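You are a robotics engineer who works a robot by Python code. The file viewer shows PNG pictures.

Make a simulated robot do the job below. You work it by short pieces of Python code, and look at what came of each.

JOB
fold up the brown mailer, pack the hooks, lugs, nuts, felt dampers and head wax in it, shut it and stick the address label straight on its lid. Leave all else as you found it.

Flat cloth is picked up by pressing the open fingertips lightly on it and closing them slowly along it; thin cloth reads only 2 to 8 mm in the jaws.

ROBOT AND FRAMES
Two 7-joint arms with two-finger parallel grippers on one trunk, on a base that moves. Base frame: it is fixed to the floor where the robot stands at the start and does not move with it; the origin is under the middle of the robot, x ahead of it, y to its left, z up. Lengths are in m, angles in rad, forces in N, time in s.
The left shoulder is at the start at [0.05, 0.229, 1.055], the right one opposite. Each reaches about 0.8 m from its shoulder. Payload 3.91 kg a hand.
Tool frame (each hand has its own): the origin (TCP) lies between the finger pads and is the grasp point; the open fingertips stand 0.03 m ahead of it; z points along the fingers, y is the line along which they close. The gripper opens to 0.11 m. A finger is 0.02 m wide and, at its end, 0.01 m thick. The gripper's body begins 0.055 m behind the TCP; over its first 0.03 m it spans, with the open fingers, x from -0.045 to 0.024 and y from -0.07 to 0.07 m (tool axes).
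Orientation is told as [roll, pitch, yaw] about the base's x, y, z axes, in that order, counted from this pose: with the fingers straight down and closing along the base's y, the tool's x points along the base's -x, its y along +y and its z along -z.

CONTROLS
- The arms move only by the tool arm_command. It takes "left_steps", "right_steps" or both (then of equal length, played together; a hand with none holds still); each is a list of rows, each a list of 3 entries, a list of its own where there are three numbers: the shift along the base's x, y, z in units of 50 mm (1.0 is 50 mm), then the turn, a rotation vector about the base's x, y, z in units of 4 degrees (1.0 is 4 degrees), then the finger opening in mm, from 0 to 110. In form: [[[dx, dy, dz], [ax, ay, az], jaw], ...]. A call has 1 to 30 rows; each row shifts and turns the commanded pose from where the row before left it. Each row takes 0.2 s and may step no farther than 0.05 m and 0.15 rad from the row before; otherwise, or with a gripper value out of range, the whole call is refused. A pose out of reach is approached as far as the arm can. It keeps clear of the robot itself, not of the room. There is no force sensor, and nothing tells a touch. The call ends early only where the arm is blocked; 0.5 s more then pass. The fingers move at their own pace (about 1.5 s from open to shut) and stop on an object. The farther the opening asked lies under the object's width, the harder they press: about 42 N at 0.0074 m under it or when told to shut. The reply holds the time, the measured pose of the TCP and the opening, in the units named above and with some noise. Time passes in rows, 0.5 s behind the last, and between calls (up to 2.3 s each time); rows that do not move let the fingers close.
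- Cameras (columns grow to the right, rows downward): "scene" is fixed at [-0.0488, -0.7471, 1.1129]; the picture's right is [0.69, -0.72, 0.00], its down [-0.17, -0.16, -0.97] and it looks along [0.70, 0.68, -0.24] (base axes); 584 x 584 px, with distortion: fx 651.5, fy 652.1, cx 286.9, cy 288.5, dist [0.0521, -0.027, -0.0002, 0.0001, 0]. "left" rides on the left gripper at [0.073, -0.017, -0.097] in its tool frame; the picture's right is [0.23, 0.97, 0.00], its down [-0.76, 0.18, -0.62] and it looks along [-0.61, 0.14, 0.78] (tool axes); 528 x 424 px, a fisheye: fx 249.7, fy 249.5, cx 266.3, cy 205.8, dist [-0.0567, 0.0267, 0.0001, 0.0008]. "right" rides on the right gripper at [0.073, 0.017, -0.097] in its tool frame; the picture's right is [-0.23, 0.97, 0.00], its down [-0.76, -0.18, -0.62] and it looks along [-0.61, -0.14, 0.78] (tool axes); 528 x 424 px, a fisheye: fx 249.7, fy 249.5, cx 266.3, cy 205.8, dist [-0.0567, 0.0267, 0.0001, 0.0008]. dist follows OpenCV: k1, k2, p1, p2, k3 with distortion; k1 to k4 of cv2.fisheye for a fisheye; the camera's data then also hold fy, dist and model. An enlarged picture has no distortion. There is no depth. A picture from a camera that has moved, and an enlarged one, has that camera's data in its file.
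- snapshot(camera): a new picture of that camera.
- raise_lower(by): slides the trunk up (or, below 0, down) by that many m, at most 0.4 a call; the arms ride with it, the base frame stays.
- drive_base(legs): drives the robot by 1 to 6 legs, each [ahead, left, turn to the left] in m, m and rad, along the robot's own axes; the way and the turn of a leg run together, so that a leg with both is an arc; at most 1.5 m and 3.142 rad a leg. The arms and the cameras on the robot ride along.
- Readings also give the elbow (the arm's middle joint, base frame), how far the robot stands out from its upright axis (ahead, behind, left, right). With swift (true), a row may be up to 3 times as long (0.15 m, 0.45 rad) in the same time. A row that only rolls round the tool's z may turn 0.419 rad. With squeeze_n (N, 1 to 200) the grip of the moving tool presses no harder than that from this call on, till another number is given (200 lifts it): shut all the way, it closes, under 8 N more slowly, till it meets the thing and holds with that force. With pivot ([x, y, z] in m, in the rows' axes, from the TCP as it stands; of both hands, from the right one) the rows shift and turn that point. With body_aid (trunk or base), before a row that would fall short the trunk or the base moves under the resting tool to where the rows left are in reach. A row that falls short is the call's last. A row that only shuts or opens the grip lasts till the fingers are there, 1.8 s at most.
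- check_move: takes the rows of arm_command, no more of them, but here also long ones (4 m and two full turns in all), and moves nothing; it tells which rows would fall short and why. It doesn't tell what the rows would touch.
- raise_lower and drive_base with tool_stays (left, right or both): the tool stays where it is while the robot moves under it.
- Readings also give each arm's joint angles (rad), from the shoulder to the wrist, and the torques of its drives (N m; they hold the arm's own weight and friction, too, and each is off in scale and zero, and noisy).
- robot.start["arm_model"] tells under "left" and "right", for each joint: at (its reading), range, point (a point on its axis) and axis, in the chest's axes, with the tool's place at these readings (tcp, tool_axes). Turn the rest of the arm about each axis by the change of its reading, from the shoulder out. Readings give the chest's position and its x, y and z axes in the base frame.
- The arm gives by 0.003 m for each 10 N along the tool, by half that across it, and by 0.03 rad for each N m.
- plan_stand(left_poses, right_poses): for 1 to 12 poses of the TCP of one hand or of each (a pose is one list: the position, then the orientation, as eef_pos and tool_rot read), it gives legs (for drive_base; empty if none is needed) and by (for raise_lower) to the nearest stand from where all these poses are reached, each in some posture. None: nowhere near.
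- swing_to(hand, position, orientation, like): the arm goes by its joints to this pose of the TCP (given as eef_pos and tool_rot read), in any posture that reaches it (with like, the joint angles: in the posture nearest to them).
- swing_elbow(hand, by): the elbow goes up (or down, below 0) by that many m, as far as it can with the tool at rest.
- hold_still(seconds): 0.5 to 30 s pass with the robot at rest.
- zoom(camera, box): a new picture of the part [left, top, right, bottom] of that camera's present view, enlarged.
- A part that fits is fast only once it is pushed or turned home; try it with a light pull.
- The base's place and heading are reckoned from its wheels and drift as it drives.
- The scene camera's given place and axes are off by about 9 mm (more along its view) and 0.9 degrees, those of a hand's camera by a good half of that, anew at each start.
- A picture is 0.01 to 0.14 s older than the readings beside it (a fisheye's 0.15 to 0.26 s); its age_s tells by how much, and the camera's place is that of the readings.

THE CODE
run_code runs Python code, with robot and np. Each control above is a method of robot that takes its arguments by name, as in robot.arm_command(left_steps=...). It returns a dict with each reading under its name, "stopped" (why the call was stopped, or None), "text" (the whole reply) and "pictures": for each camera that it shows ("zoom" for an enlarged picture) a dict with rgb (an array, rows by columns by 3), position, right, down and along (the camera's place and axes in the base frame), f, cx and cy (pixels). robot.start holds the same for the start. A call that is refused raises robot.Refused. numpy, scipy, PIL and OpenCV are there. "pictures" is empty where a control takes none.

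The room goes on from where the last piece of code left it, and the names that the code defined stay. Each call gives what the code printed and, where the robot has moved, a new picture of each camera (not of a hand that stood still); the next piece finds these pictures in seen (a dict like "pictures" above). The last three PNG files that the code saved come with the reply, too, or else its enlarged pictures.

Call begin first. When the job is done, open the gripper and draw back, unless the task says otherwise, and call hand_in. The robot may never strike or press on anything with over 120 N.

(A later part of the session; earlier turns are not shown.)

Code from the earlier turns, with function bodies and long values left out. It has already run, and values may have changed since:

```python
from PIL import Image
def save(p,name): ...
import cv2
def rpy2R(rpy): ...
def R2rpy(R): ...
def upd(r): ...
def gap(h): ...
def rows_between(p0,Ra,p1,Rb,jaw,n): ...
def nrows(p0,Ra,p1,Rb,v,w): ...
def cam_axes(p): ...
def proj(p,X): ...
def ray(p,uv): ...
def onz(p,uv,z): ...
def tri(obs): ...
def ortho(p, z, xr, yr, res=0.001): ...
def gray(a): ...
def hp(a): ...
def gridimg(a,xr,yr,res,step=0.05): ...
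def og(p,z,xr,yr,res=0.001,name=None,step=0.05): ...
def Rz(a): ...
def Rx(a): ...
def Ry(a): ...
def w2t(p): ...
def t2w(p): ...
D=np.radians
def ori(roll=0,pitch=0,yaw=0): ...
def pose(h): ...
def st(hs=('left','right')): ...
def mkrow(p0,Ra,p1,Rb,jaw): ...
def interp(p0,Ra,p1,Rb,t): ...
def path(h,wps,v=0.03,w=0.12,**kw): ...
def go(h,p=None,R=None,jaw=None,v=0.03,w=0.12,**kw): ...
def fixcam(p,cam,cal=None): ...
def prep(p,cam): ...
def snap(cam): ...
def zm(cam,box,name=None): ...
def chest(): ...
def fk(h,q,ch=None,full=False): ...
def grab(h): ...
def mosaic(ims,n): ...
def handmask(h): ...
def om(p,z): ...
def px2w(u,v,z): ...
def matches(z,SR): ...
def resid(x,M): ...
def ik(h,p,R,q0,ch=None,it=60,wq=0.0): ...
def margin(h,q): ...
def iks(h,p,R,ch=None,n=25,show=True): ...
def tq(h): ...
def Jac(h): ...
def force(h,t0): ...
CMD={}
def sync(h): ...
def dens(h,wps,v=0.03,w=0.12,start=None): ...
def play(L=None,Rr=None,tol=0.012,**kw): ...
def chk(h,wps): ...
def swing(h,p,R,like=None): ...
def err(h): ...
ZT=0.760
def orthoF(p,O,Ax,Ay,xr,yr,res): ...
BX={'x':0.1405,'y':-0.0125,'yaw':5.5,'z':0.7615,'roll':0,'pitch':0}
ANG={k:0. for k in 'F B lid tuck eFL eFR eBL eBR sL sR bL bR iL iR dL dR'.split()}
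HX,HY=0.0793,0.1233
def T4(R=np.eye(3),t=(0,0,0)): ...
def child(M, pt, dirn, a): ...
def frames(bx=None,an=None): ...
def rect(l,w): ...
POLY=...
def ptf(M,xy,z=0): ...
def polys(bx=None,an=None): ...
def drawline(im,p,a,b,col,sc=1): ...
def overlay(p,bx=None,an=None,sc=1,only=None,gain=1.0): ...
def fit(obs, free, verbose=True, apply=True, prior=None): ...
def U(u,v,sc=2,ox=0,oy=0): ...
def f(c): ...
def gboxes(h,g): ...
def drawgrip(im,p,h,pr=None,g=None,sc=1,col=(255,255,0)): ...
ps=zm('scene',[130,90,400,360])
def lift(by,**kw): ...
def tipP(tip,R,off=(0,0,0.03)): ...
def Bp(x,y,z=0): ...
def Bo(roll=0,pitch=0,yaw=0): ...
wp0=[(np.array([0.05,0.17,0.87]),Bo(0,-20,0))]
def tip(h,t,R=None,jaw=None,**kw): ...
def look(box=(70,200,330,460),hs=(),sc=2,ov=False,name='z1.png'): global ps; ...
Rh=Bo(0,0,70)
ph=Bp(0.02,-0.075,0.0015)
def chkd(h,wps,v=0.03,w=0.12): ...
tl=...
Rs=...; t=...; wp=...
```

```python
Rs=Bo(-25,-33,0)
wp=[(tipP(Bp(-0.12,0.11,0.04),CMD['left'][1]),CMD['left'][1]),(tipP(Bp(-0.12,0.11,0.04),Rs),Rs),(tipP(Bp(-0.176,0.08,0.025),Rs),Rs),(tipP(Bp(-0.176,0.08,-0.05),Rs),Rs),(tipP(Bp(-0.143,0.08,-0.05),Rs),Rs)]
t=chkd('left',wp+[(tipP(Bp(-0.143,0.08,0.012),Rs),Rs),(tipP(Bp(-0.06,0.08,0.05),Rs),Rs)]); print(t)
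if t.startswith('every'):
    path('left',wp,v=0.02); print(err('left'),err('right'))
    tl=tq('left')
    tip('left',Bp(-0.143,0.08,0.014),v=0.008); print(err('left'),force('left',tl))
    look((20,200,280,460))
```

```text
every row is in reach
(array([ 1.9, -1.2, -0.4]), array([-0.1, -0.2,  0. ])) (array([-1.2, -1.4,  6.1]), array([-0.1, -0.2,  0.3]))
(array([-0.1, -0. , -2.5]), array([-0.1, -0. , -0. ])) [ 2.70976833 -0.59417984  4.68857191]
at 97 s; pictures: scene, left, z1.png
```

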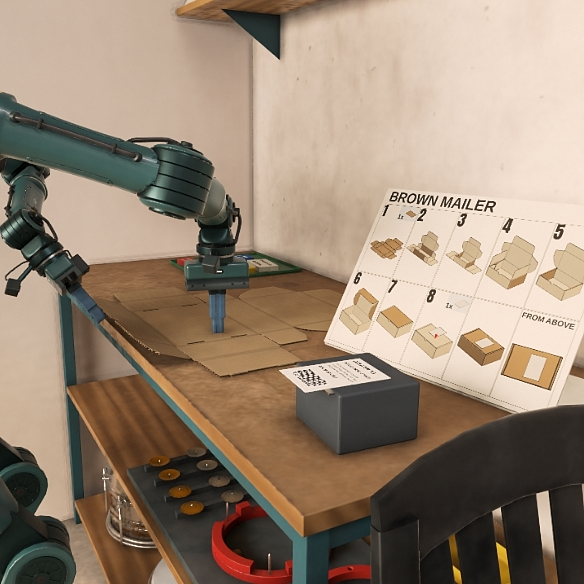

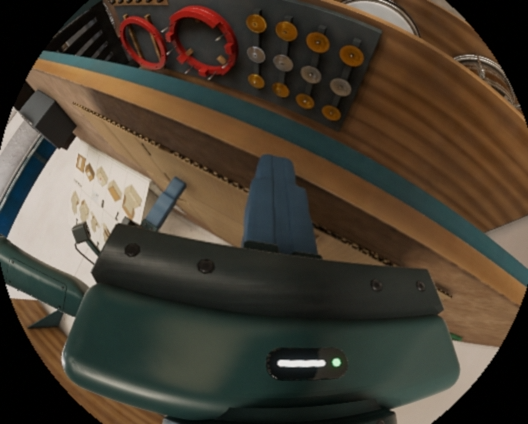

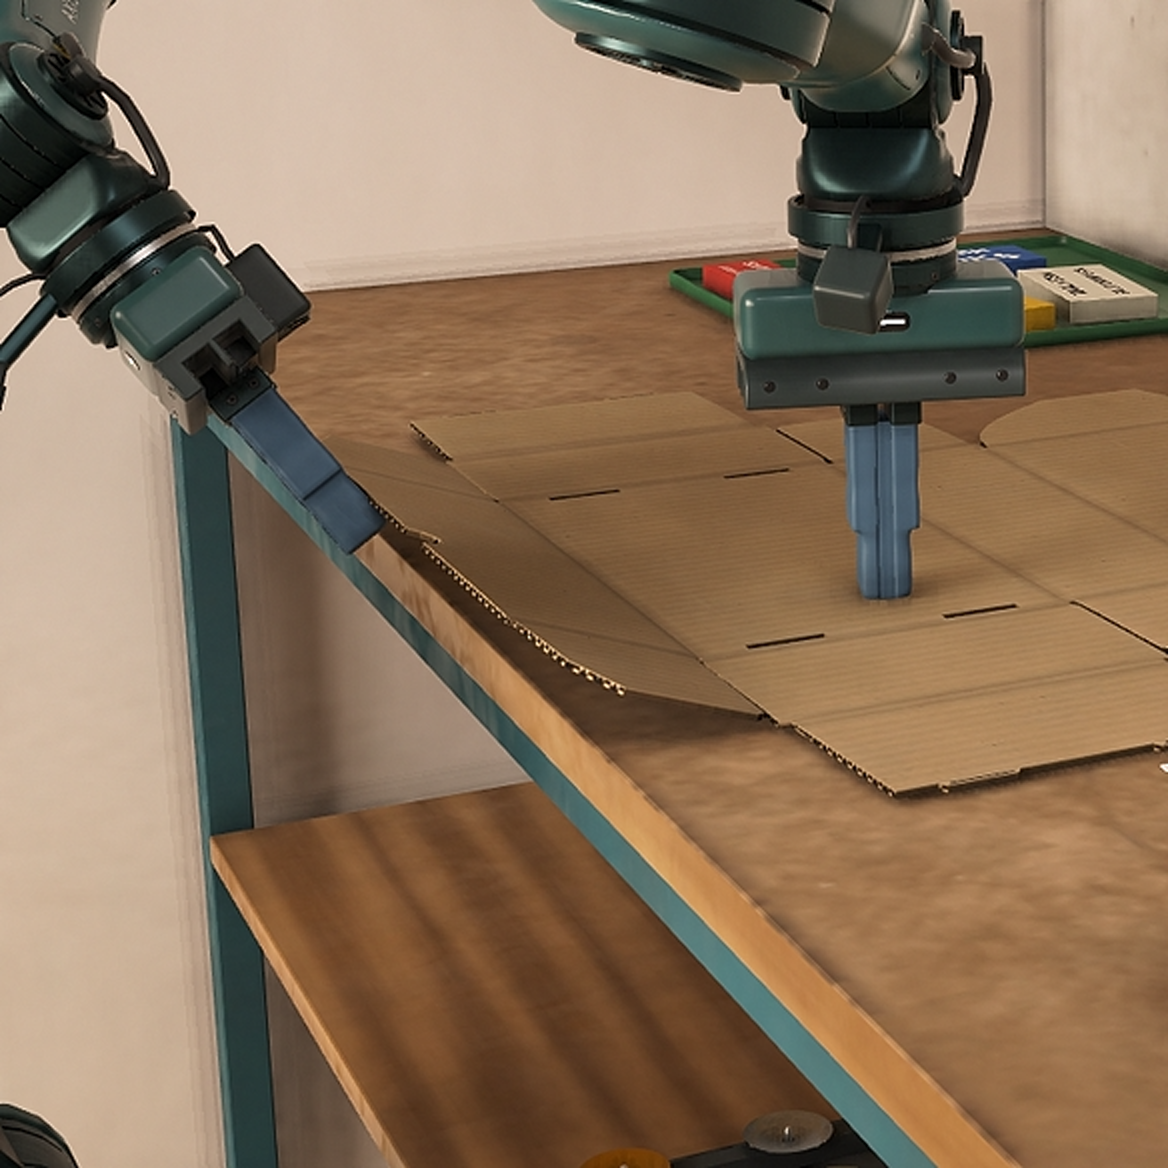

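```python
def fw(a,r,y=0.08):
    # tip centre such that the finger's leading corner lies on the front wall's outer face
    a=D(a); c=np.array([-HX-r*np.cos(a)-0.0015*np.sin(a), r*np.sin(a)-0.0015*np.cos(a)])
    return Bp(c[0]-0.0084,y,c[1]-0.0054)
wp=[(tipP(t,Rs),Rs) for t in [Bp(-0.122,0.08,0.02),fw(57,0.04),fw(70,0.048),fw(80,0.052),fw(90,0.055)]]
path('left',wp,v=0.008); print(err('left'),force('left',tl),err('right'))
look((20,200,280,460),name='z1.png'); pa=ps
path('left',[(tipP(t,Rs),Rs) for t in [fw(70,0.055),fw(50,0.06),Bp(-0.16,0.08,0.04)]],v=0.01)
upd(robot.hold_still(seconds=1.0))
look((20,200,280,460),name='z2.png')
```

```text
(array([-0.5, -1.1, -1.7]), array([-0. ,  0.2, -0.2])) [ 7.99396698 -2.92871166  2.35628207] (array([2.6, 0.3, 7.4]), array([ 0.1, -0.8,  0.2]))
at 103 s; pictures: scene, left, z1.png, z2.png
```

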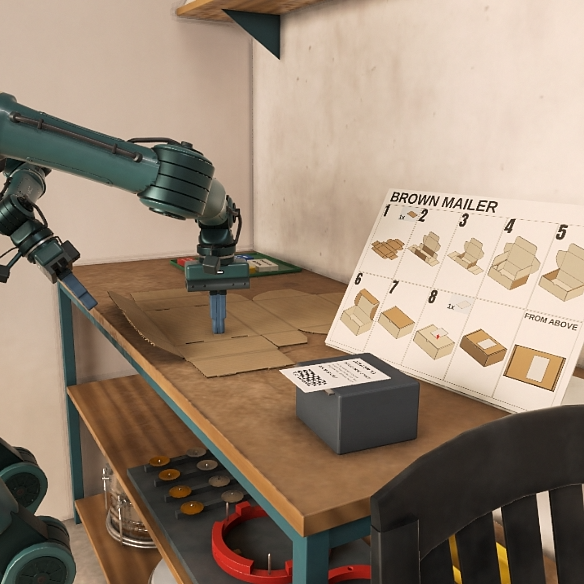

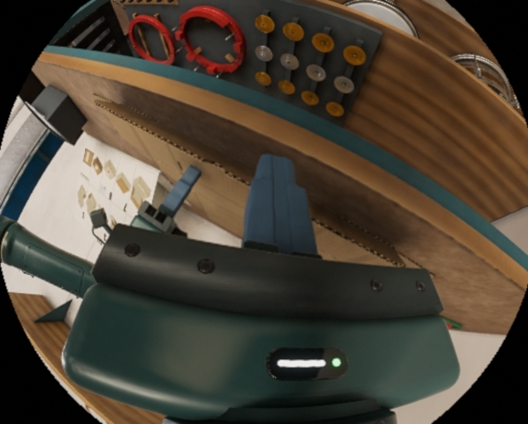

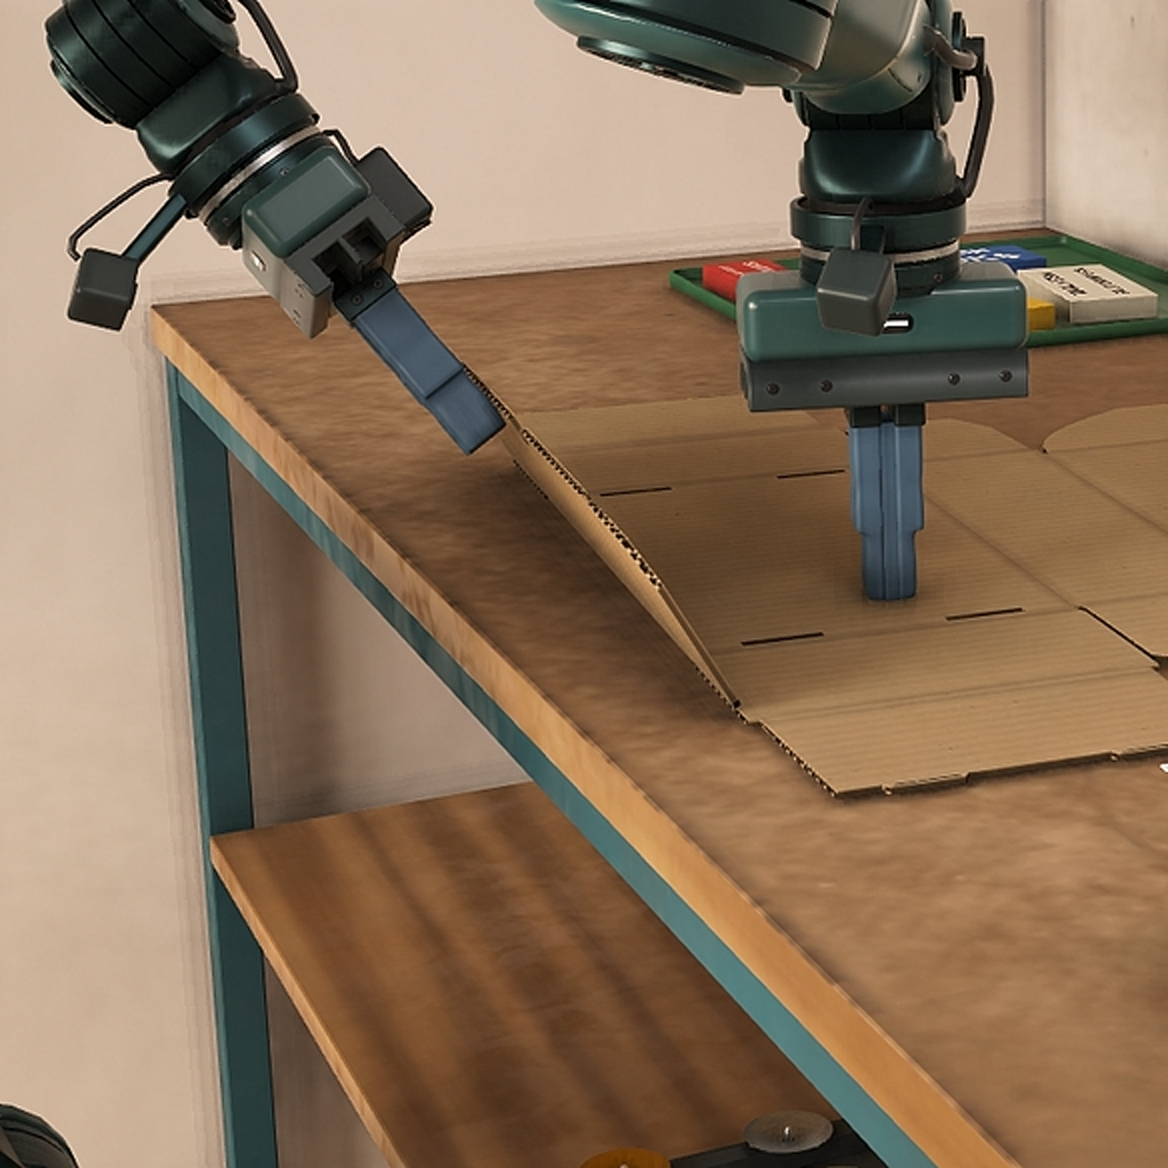

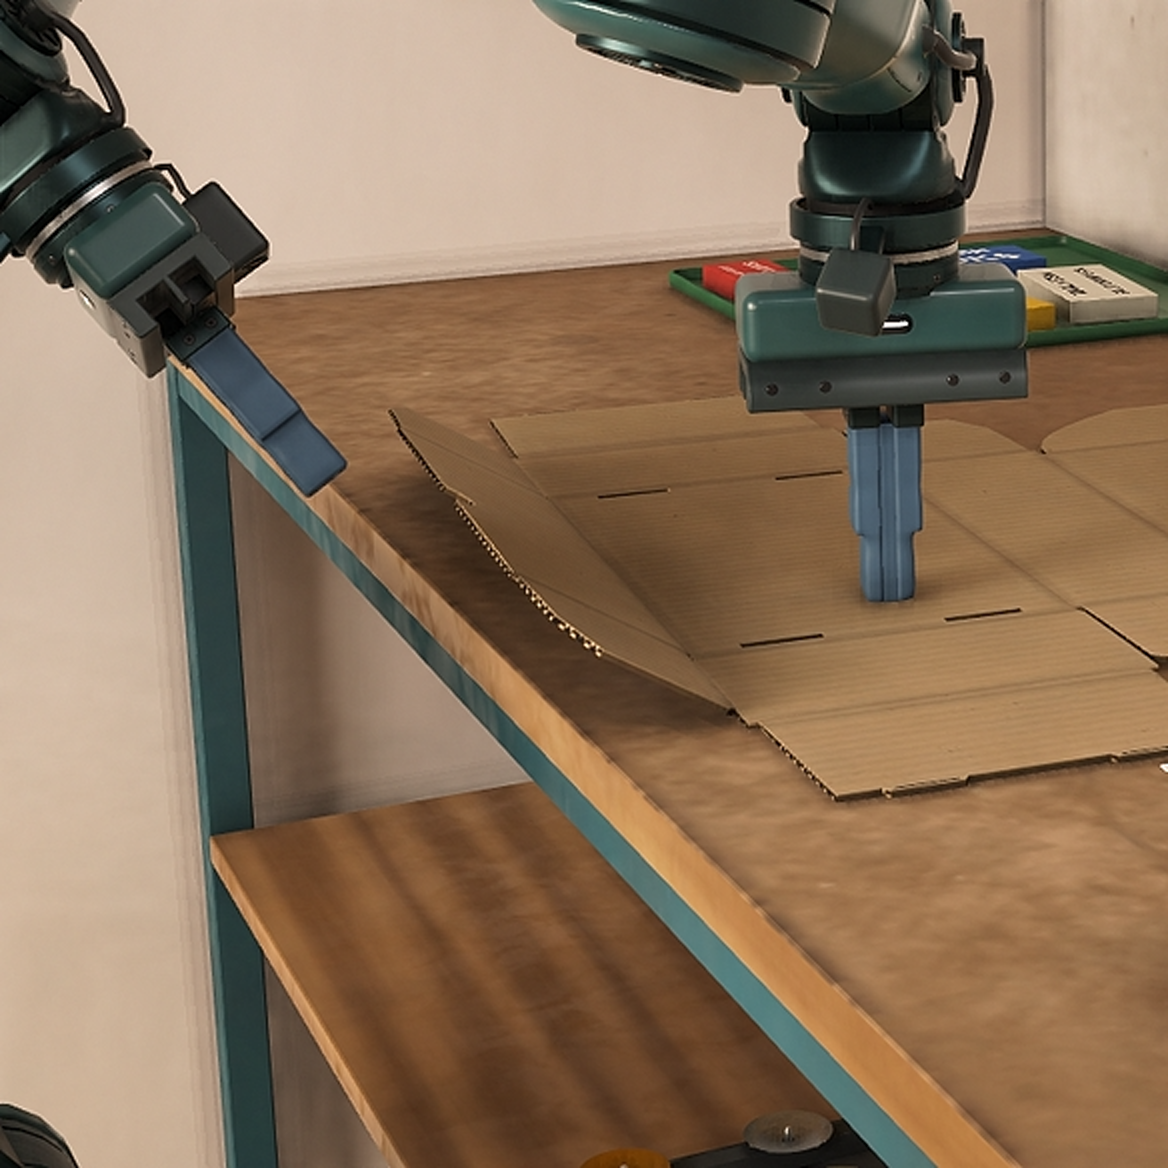

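```python
SL={'FR':('base',(-.042,-.1167)),'BR':('base',(.042,-.1167)),'FL':('base',(-.042,.1167)),'BL':('base',(.042,.1167))}
fit([(pa,*SL['FR'],U(782,639)),(pa,*SL['BR'],U(985,613)),(pa,*SL['FL'],U(636,491)),(pa,*SL['BL'],U(812,473)),(pa,'iR',(.0755,-.073),U(836,795)),(pa,'eFR',(.075,-.06),U(660,585)),(pa,'F',(.076,.01),U(527,432))],['x','y','yaw','F'])
fit([(ps,*SL['FR'],U(781,640)),(ps,*SL['BR'],U(983,615)),(ps,*SL['FL'],U(633,493)),(ps,*SL['BL'],U(810,475)),(ps,'iR',(.0755,-.073),U(836,797)),(ps,'eFR',(.075,-.06),U(600,652)),(ps,'F',(.076,.01),U(458,501)),(ps,'eFL',(.075,.06),U(391,410))],['x','y','yaw','F'])
Image.fromarray(overlay(ps,sc=2)).save('z1.png')
```

```text
{'x': 0.1473, 'y': 0.0049, 'yaw': -4.336} {'F': 60.8} res mm [0.2 0.3 0.7 0.4 0.3 0.1 0.7]
{'x': 0.1452, 'y': 0.0034, 'yaw': -3.9811} {'F': 31.4} res mm [0.3 0.4 0.7 1.3 0.5 0.2 1.  4.7]
at 103 s; pictures: z1.png
```

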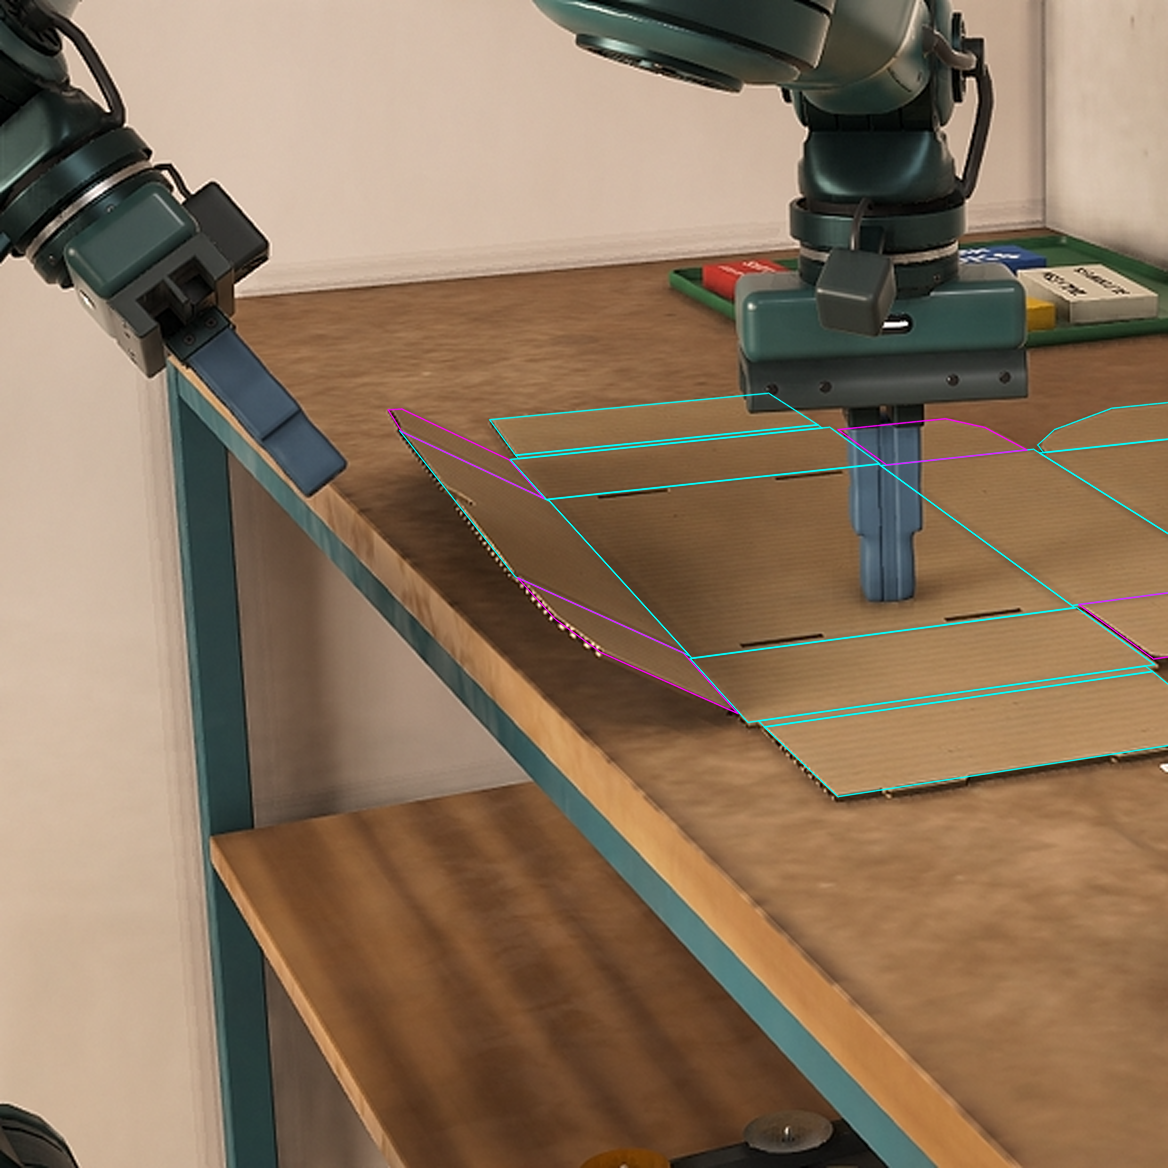

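```python
def pinchpose(M,r,s,lean=0,flip=1):
    # finger tips at panel point (r,s); fingers point towards the crease, leaned by lean about the panel normal
    z=M[:3,:3]@np.array([-np.cos(D(lean)),-np.sin(D(lean)),0]); y=flip*M[:3,2]; x=np.cross(y,z); R=np.c_[x,y,z]
    return tipP(ptf(M,(r,s))[0],R),R
def gpts(h,g,step=0.008):
    out=[];names=[]
    B=gboxes(h,g); B['body']=([-.024,.024],[-.07,.07],[-.085,-.055]); B['hous']=([-.03,.03],[-.07,.07],[-.12,-.085]); B['back']=([-.046,-.024],[-.03,.03],[-.11,-.055])
    for k,b in B.items():
        ax=[np.linspace(a,c,max(2,int(np.ceil((c-a)/step))+1)) for a,c in b]
        G=np.array(np.meshgrid(*ax,indexing='ij')).reshape(3,-1).T
        m=np.zeros(len(G),bool)
        for i in range(3): m|=np.isclose(G[:,i],b[i][0])|np.isclose(G[:,i],b[i][1])
        out.append(G[m]); names+=[k]*m.sum()
    return np.vstack(out),np.array(names)
from matplotlib.path import Path as MP
```

```text
Traceback (most recent call last):
  File "code30", line 16, in <module>
    from matplotlib.path import Path as MP
ModuleNotFoundError: No module named 'matplotlib'
at 103 s; pictures: none, as the robot has not moved
```

```python
def polydist(P,poly):
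    poly=np.array(poly,float); a=poly; b=np.roll(poly,-1,0); e=b-a
    v=P[:,None,:]-a[None]; t=np.clip((v*e).sum(-1)/(e*e).sum(-1),0,1); d=np.linalg.norm(v-t[...,None]*e,axis=-1).min(1)
    cr=e[None,:,0]*v[...,1]-e[None,:,1]*v[...,0]; ins=(cr>=0).all(1)|(cr<=0).all(1)
    return np.where(ins,0,d)
_G={}
def clear(h,p,R,g,bx=None,an=None,lim=0.012,skip=()):
    key=(h,round(g))
    if key not in _G:_G[key]=gpts(h,g,0.005)
    G,N=_G[key]; P=G@R.T+p; out={}
    m=P[:,0]>-0.005
    if m.any():
        i=np.argmin(P[m,2]); 
        if P[m,2][i]-ZT<lim: out['table']=(round((P[m,2][i]-ZT)*1000),str(N[m][i]))
    for k,M in frames(bx,an).items():
        if k in skip: continue
        L=(P-M[:3,3])@M[:3,:3]; s=abs(L[:,2])<lim+0.002
        if not s.any(): continue
        d=np.hypot(polydist(L[s,:2],POLY[k]),L[s,2])-0.0015; i=np.argmin(d)
        if d[i]<lim: out[k]=(round(d[i]*1000),str(N[s][i]))
    return out
from scipy.spatial import cKDTree
def hclear(pl,Rl,gl,pr,Rr,gr):
    A,NA=gpts('left',gl);B,NB=gpts('right',gr); d,j=cKDTree(B@Rr.T+pr).query(A@Rl.T+pl); i=np.argmin(d); return round(d[i]*1000),str(NA[i]),str(NB[j[i]])
go('right',CMD['right'][0]+[0,0,0.03],v=0.015); go('right',[0.12,-0.20,0.93],ori(0,0,80),110)
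for lean in (20,30):
  for flip in (1,-1):
    P0=pinchpose(frames()['F'],0.045,-0.03,-lean,flip); print(lean,flip,np.round(P0[0],3),np.round(P0[1].T,2).tolist())
st()
```

```text
20 1 [0.007 0.053 0.8  ] [[0.36, 0.92, -0.18], [0.52, -0.04, 0.85], [0.78, -0.4, -0.49]]
20 -1 [0.007 0.053 0.8  ] [[-0.36, -0.92, 0.18], [-0.52, 0.04, -0.85], [0.78, -0.4, -0.49]]
30 1 [0.009 0.058 0.799] [[0.49, 0.83, -0.26], [0.52, -0.04, 0.85], [0.7, -0.55, -0.45]]
30 -1 [0.009 0.058 0.799] [[-0.49, -0.83, 0.26], [-0.52, 0.04, -0.85], [0.7, -0.55, -0.45]]
left [-0.0519  0.076   0.8226] [-25.2 -33.2   4.5] gap 0.0001 q [ 1.12  0.77 -2.06  2.46  0.   -1.19  2.01] el [-0.09  0.43  1.04]
right [ 0.1171 -0.2002  0.9314] [-0.2 -0.3 80.1] gap 0.1101 q [ 1.46  0.83 -1.52  1.83  1.49 -1.56 -0.39] el [-0.06 -0.44  1.13]
t 105.2 stopped None chest [-0.3367 -0.0035  1.1514]
at 105 s; pictures: scene, right
```

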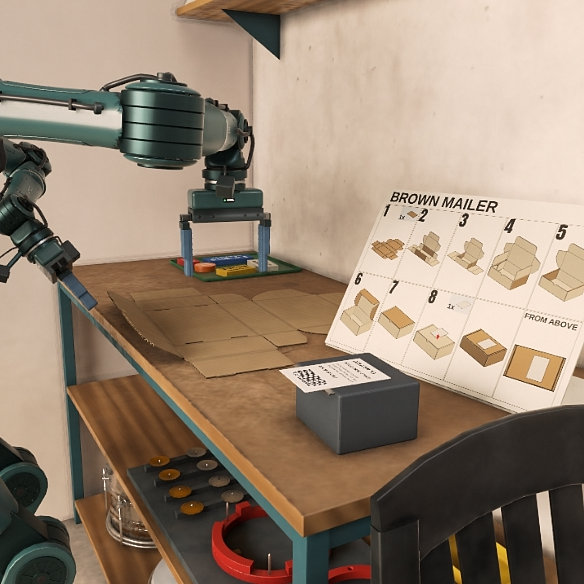

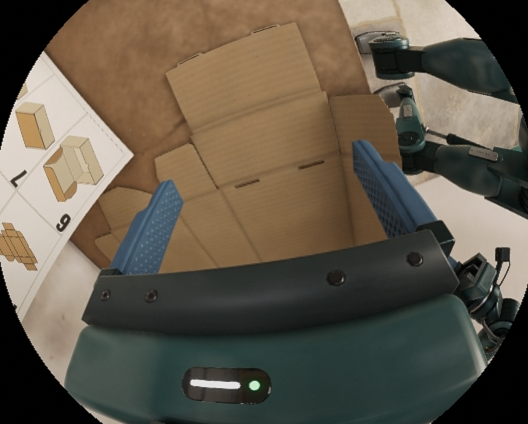

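```python
lean=-28
def Fpose(a,r=0.042,s=-0.02,bx=None): return pinchpose(frames(bx,{'F':a})['F'],r,s,lean,1)
p1,R1=Fpose(33); pre=p1-R1[:,2]*0.05
print(clear('left',p1,R1,18),clear('left',pre,R1,18))
wp=[(CMD['left'][0]+[0.02,0.02,0.05],CMD['left'][1]),(pre+[0.02,0,0.04],R1,18),(pre,R1),(p1,R1)]
for q in dens('left',wp): 
    c=clear('left',*q,lim=0.008)
    if c: print(np.round(q[0],3),c)
bx2=dict(x=0.115,y=0.03,yaw=0)
arc=[Fpose(a,bx=bx2) for a in range(45,146,10)]
print(chkd('left',wp+arc))
print(clear('left',*arc[-1],3,bx2,{'F':145}))
```

```text
{'table': (6, 'tip-'), 'F': (5, 'fin-')} {'F': (7, 'tip-')}
[-0.024  0.073  0.823] {'F': (7, 'tip-')}
[-0.007  0.06   0.811] {'F': (5, 'tip-')}
[0.011 0.047 0.799] {'table': (6, 'tip-'), 'F': (5, 'fin-')}
left hand would fall short: row 2, 3, 4, 5, 6 (row 2: joint 4 at its end (1 is at the shoulder); short by 0.03 m and 0.0 rad; another posture of the arm reaches the last pose; with body_aid the robot looks for a place from which the rows are in reach)
{'table': (5, 'body'), 'base': (2, 'body'), 'F': (0, 'tip+')}
at 105 s; pictures: scene
```

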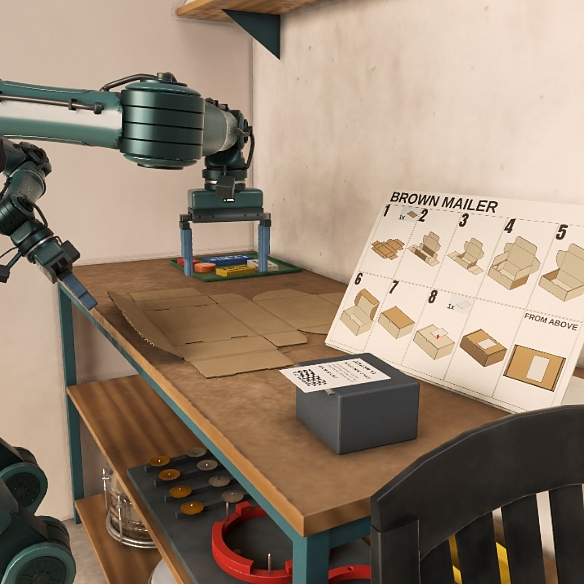

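```python
lift(0.04)
wp=[(pre+[0.0,0.0,0.012],R1,18),(pre,R1),(p1,R1)]
for q in dens('left',wp): 
    c=clear('left',*q,lim=0.008)
    if c: print(np.round(q[0],3),c)
t=chkd('left',wp+arc[:-1]); print(t)
if t.startswith('every'):
    path('left',wp[:2]); path('left',wp[2:],v=0.01); print(err('left'))
    look((20,200,280,460))
```

```text
[-0.024  0.073  0.823] {'F': (7, 'tip-')}
[-0.007  0.06   0.811] {'F': (5, 'tip-')}
[0.011 0.047 0.799] {'table': (6, 'tip-'), 'F': (5, 'fin-')}
every row is in reach
(array([0.1, 0.2, 0.2]), array([ 0.1, -0.2, -0.2]))
at 112 s; pictures: scene, right, left, z1.png
```

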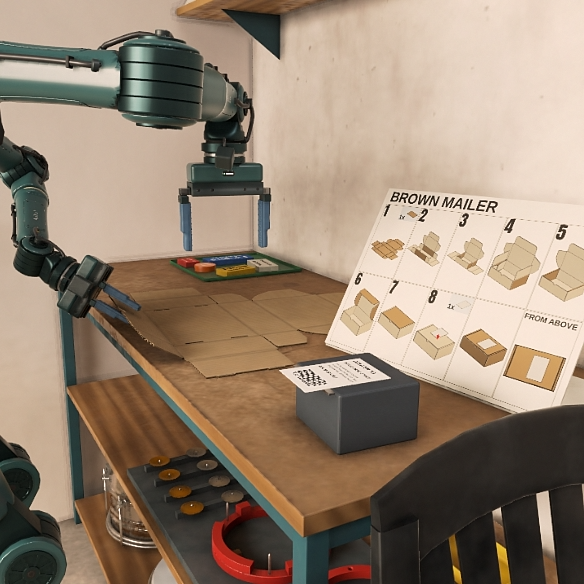

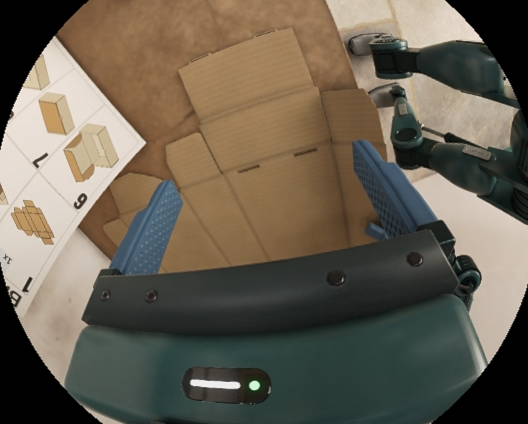

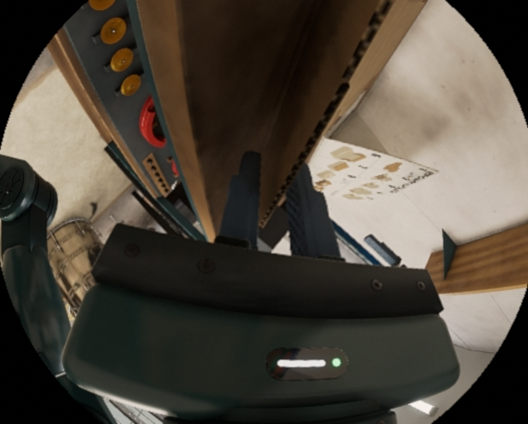

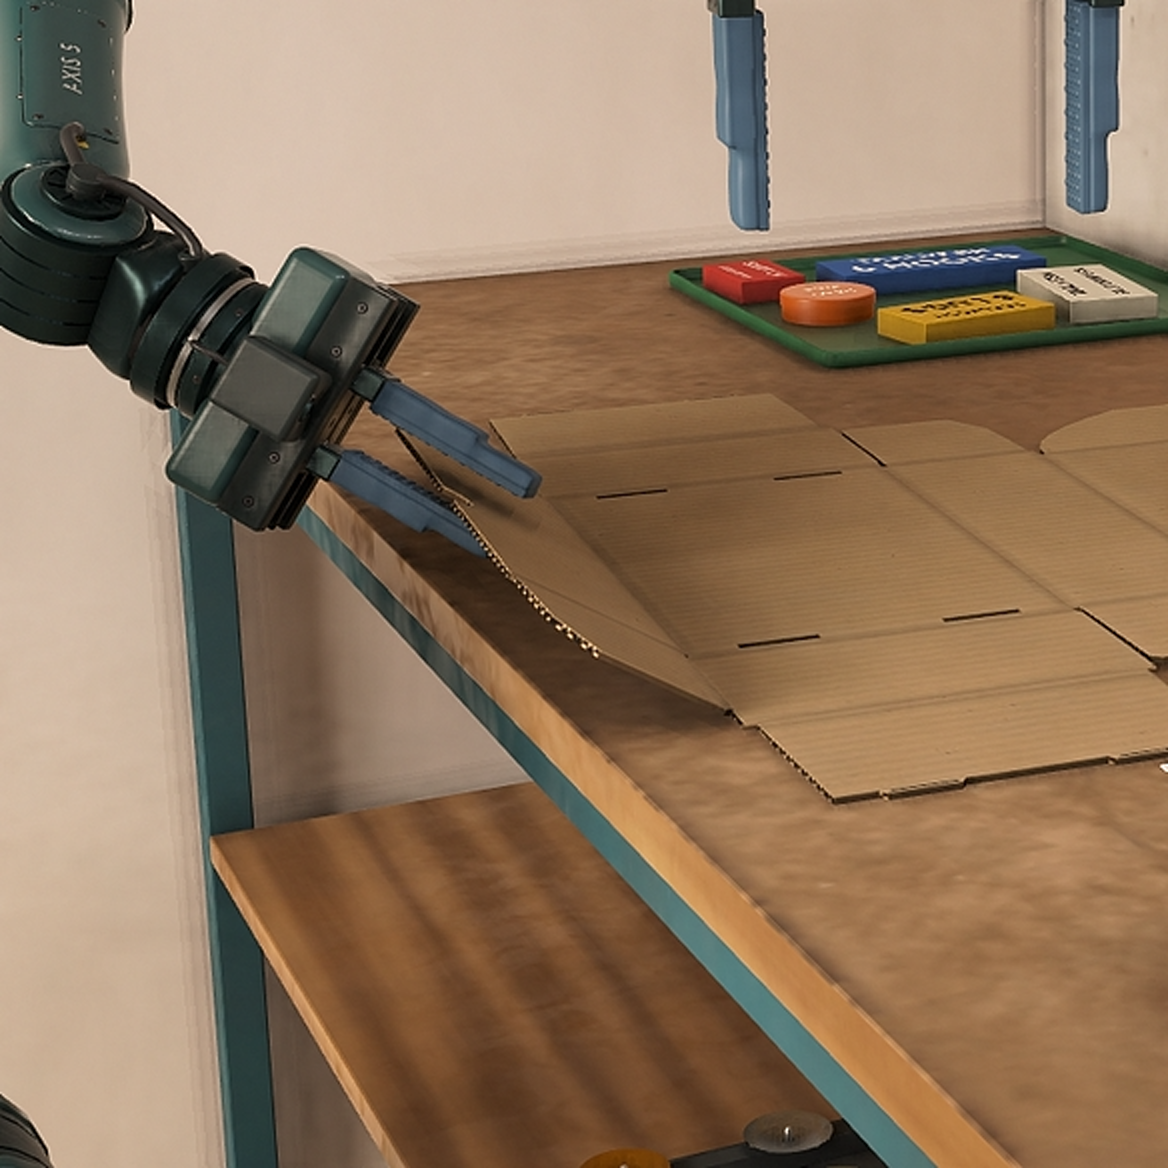

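```python
def jaw(h,j,**kw): 
    r=go(h,None,None,j,**kw); return r
jaw('left',0); print(gap('left'))
up=dict(z=BX['z']+0.001)
path('left',[Fpose(a,bx=up) for a in (45,55,65)],v=0.012,w=0.08)
bx2=dict(x=0.115,y=0.03,yaw=0,z=BX['z']+0.001)
path('left',[Fpose(65,bx=bx2)],v=0.008,w=0.02); print(err('left'))
path('left',[Fpose(a,bx=bx2) for a in (75,85,95,105,115,120)],v=0.012,w=0.08); print(err('left'),gap('left'))
BX.update(x=0.115,y=0.03,yaw=0); ANG['F']=120
look((70,190,330,450),ov=True,name='z1.png'); pa=ps
path('left',[Fpose(a,bx=bx2) for a in (105,90)],v=0.012,w=0.08)
jaw('left',70); upd(robot.hold_still(seconds=1.0)); ANG['F']=90
look((70,190,330,450),ov=True,name='z2.png')
```

```text
0.0026
(array([ 0.7, -1.2,  1.8]), array([-0.2, -0.3, -0.4]))
(array([ 0.3,  1.9, -0.5]), array([-0. , -0. , -0.3])) 0.0026
at 124 s; pictures: scene, left, z1.png, z2.png
```

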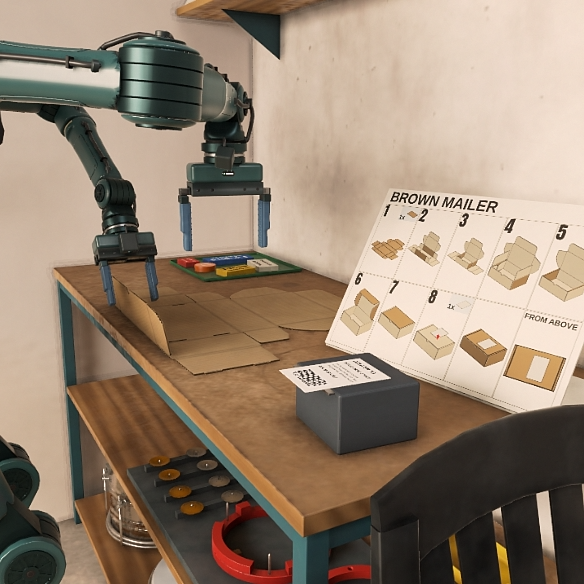

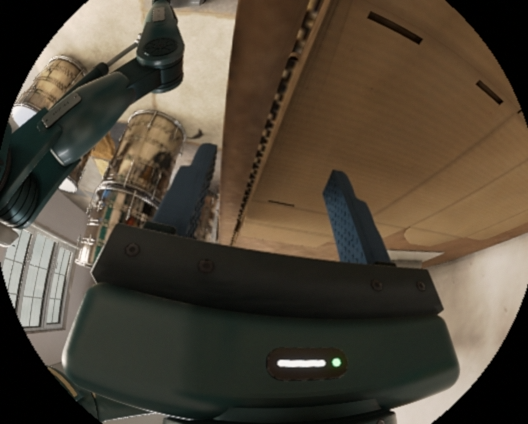

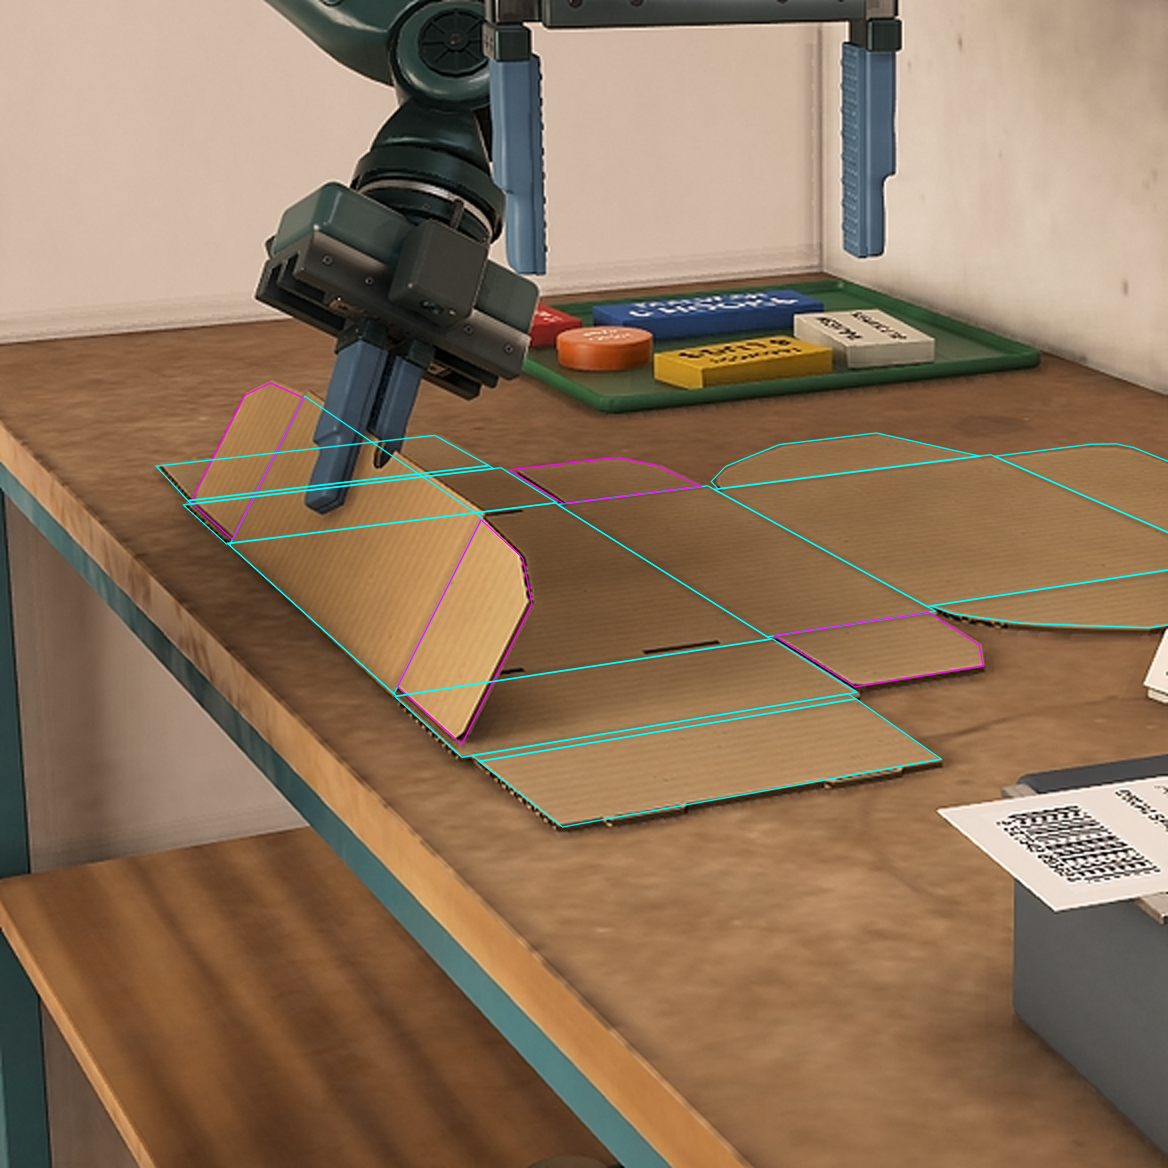

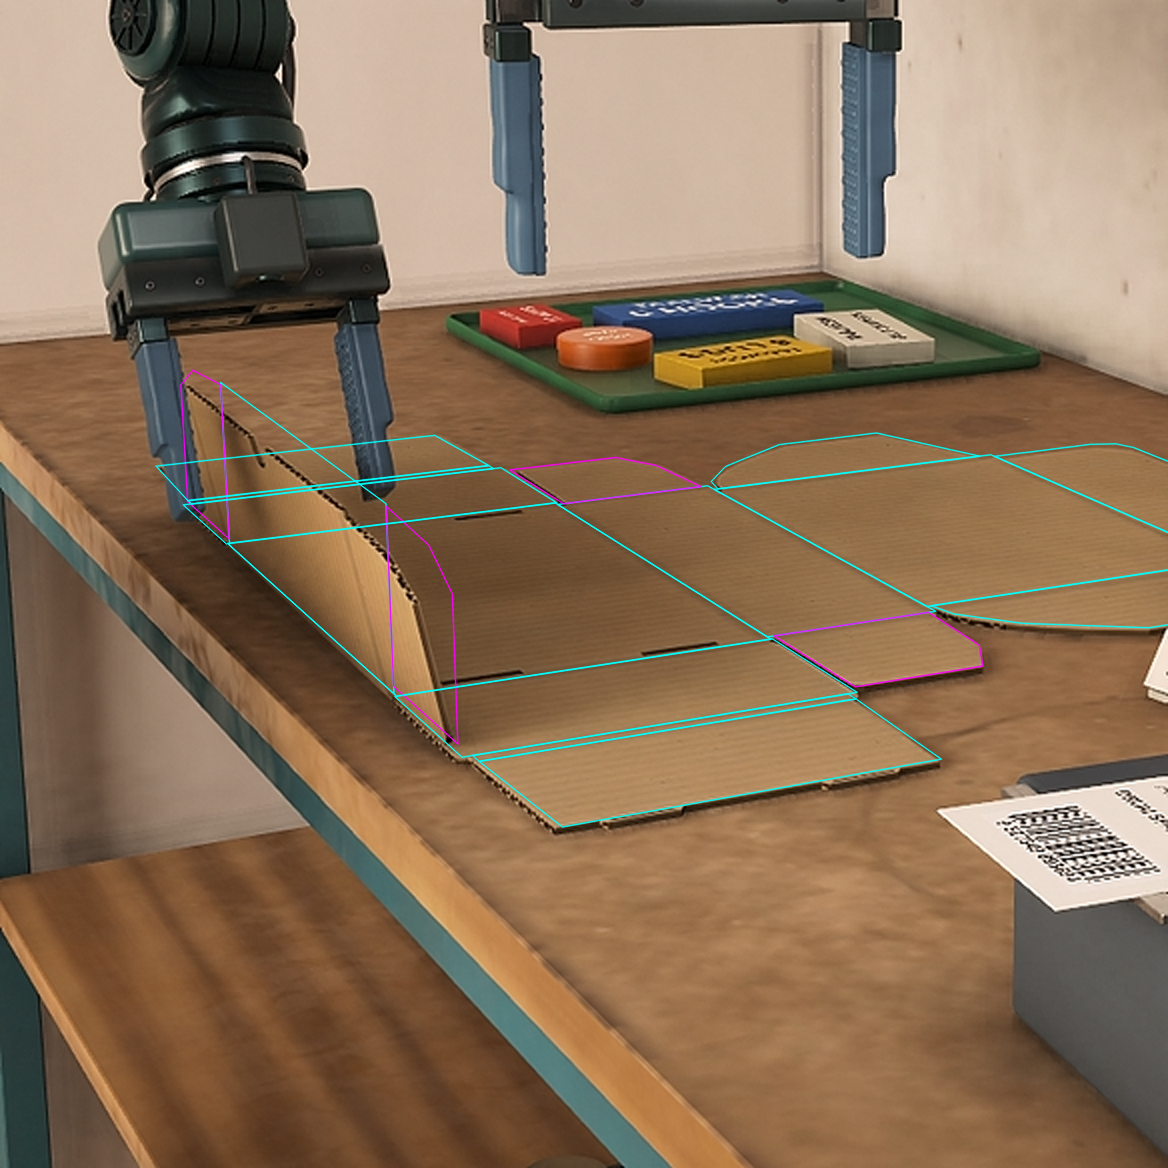

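```python
fit([(ps,*SL['FR'],U(482,677)),(ps,*SL['BR'],U(679,649)),(ps,*SL['FL'],U(489,515)),(ps,'iR',(.0755,-.073),U(557,829)),(ps,'eFR',(.075,-.06),U(414,601)),(ps,'F',(.076,.01),U(268,451))],['x','y','yaw','F'])
pa=ps; upd(robot.hold_still(seconds=10)); pb=zm('scene',(70,190,330,450))
mosaic([cv2.resize(q['rgb'][170:390,60:280],None,fx=3,fy=3,interpolation=cv2.INTER_CUBIC) for q in (pa,pb)],2).save('z1.png')
path('left',[Fpose(ANG['F'])],v=0.012,w=0.08); jaw('left',0)
up=dict(z=BX['z']+0.001)
print(clear('left',*Fpose(138,bx=up),3,None,{'F':138}))
path('left',[Fpose(a,bx=up) for a in (90,100,110,120,130,138,138)],v=0.012,w=0.08); print(err('left'),gap('left'))
path('left',[Fpose(a,bx=up) for a in (125,115,105,90)],v=0.012,w=0.08)
jaw('left',50); upd(robot.hold_still(seconds=1.0)); ANG['F']=90
look((70,190,330,450),ov=True,name='z2.png')
```

```text
{'x': 0.1248, 'y': 0.029, 'yaw': -2.601} {'F': 74.0} res mm [ 4.3  5.6 67.2  2.4  2.5  2. ]
{'F': (-1, 'tip+')}
(array([ 0.3, -2.1,  0.2]), array([-0.3, -0.6, -0.3])) 0.0024
at 146 s; pictures: scene, left, z1.png, z2.png
```

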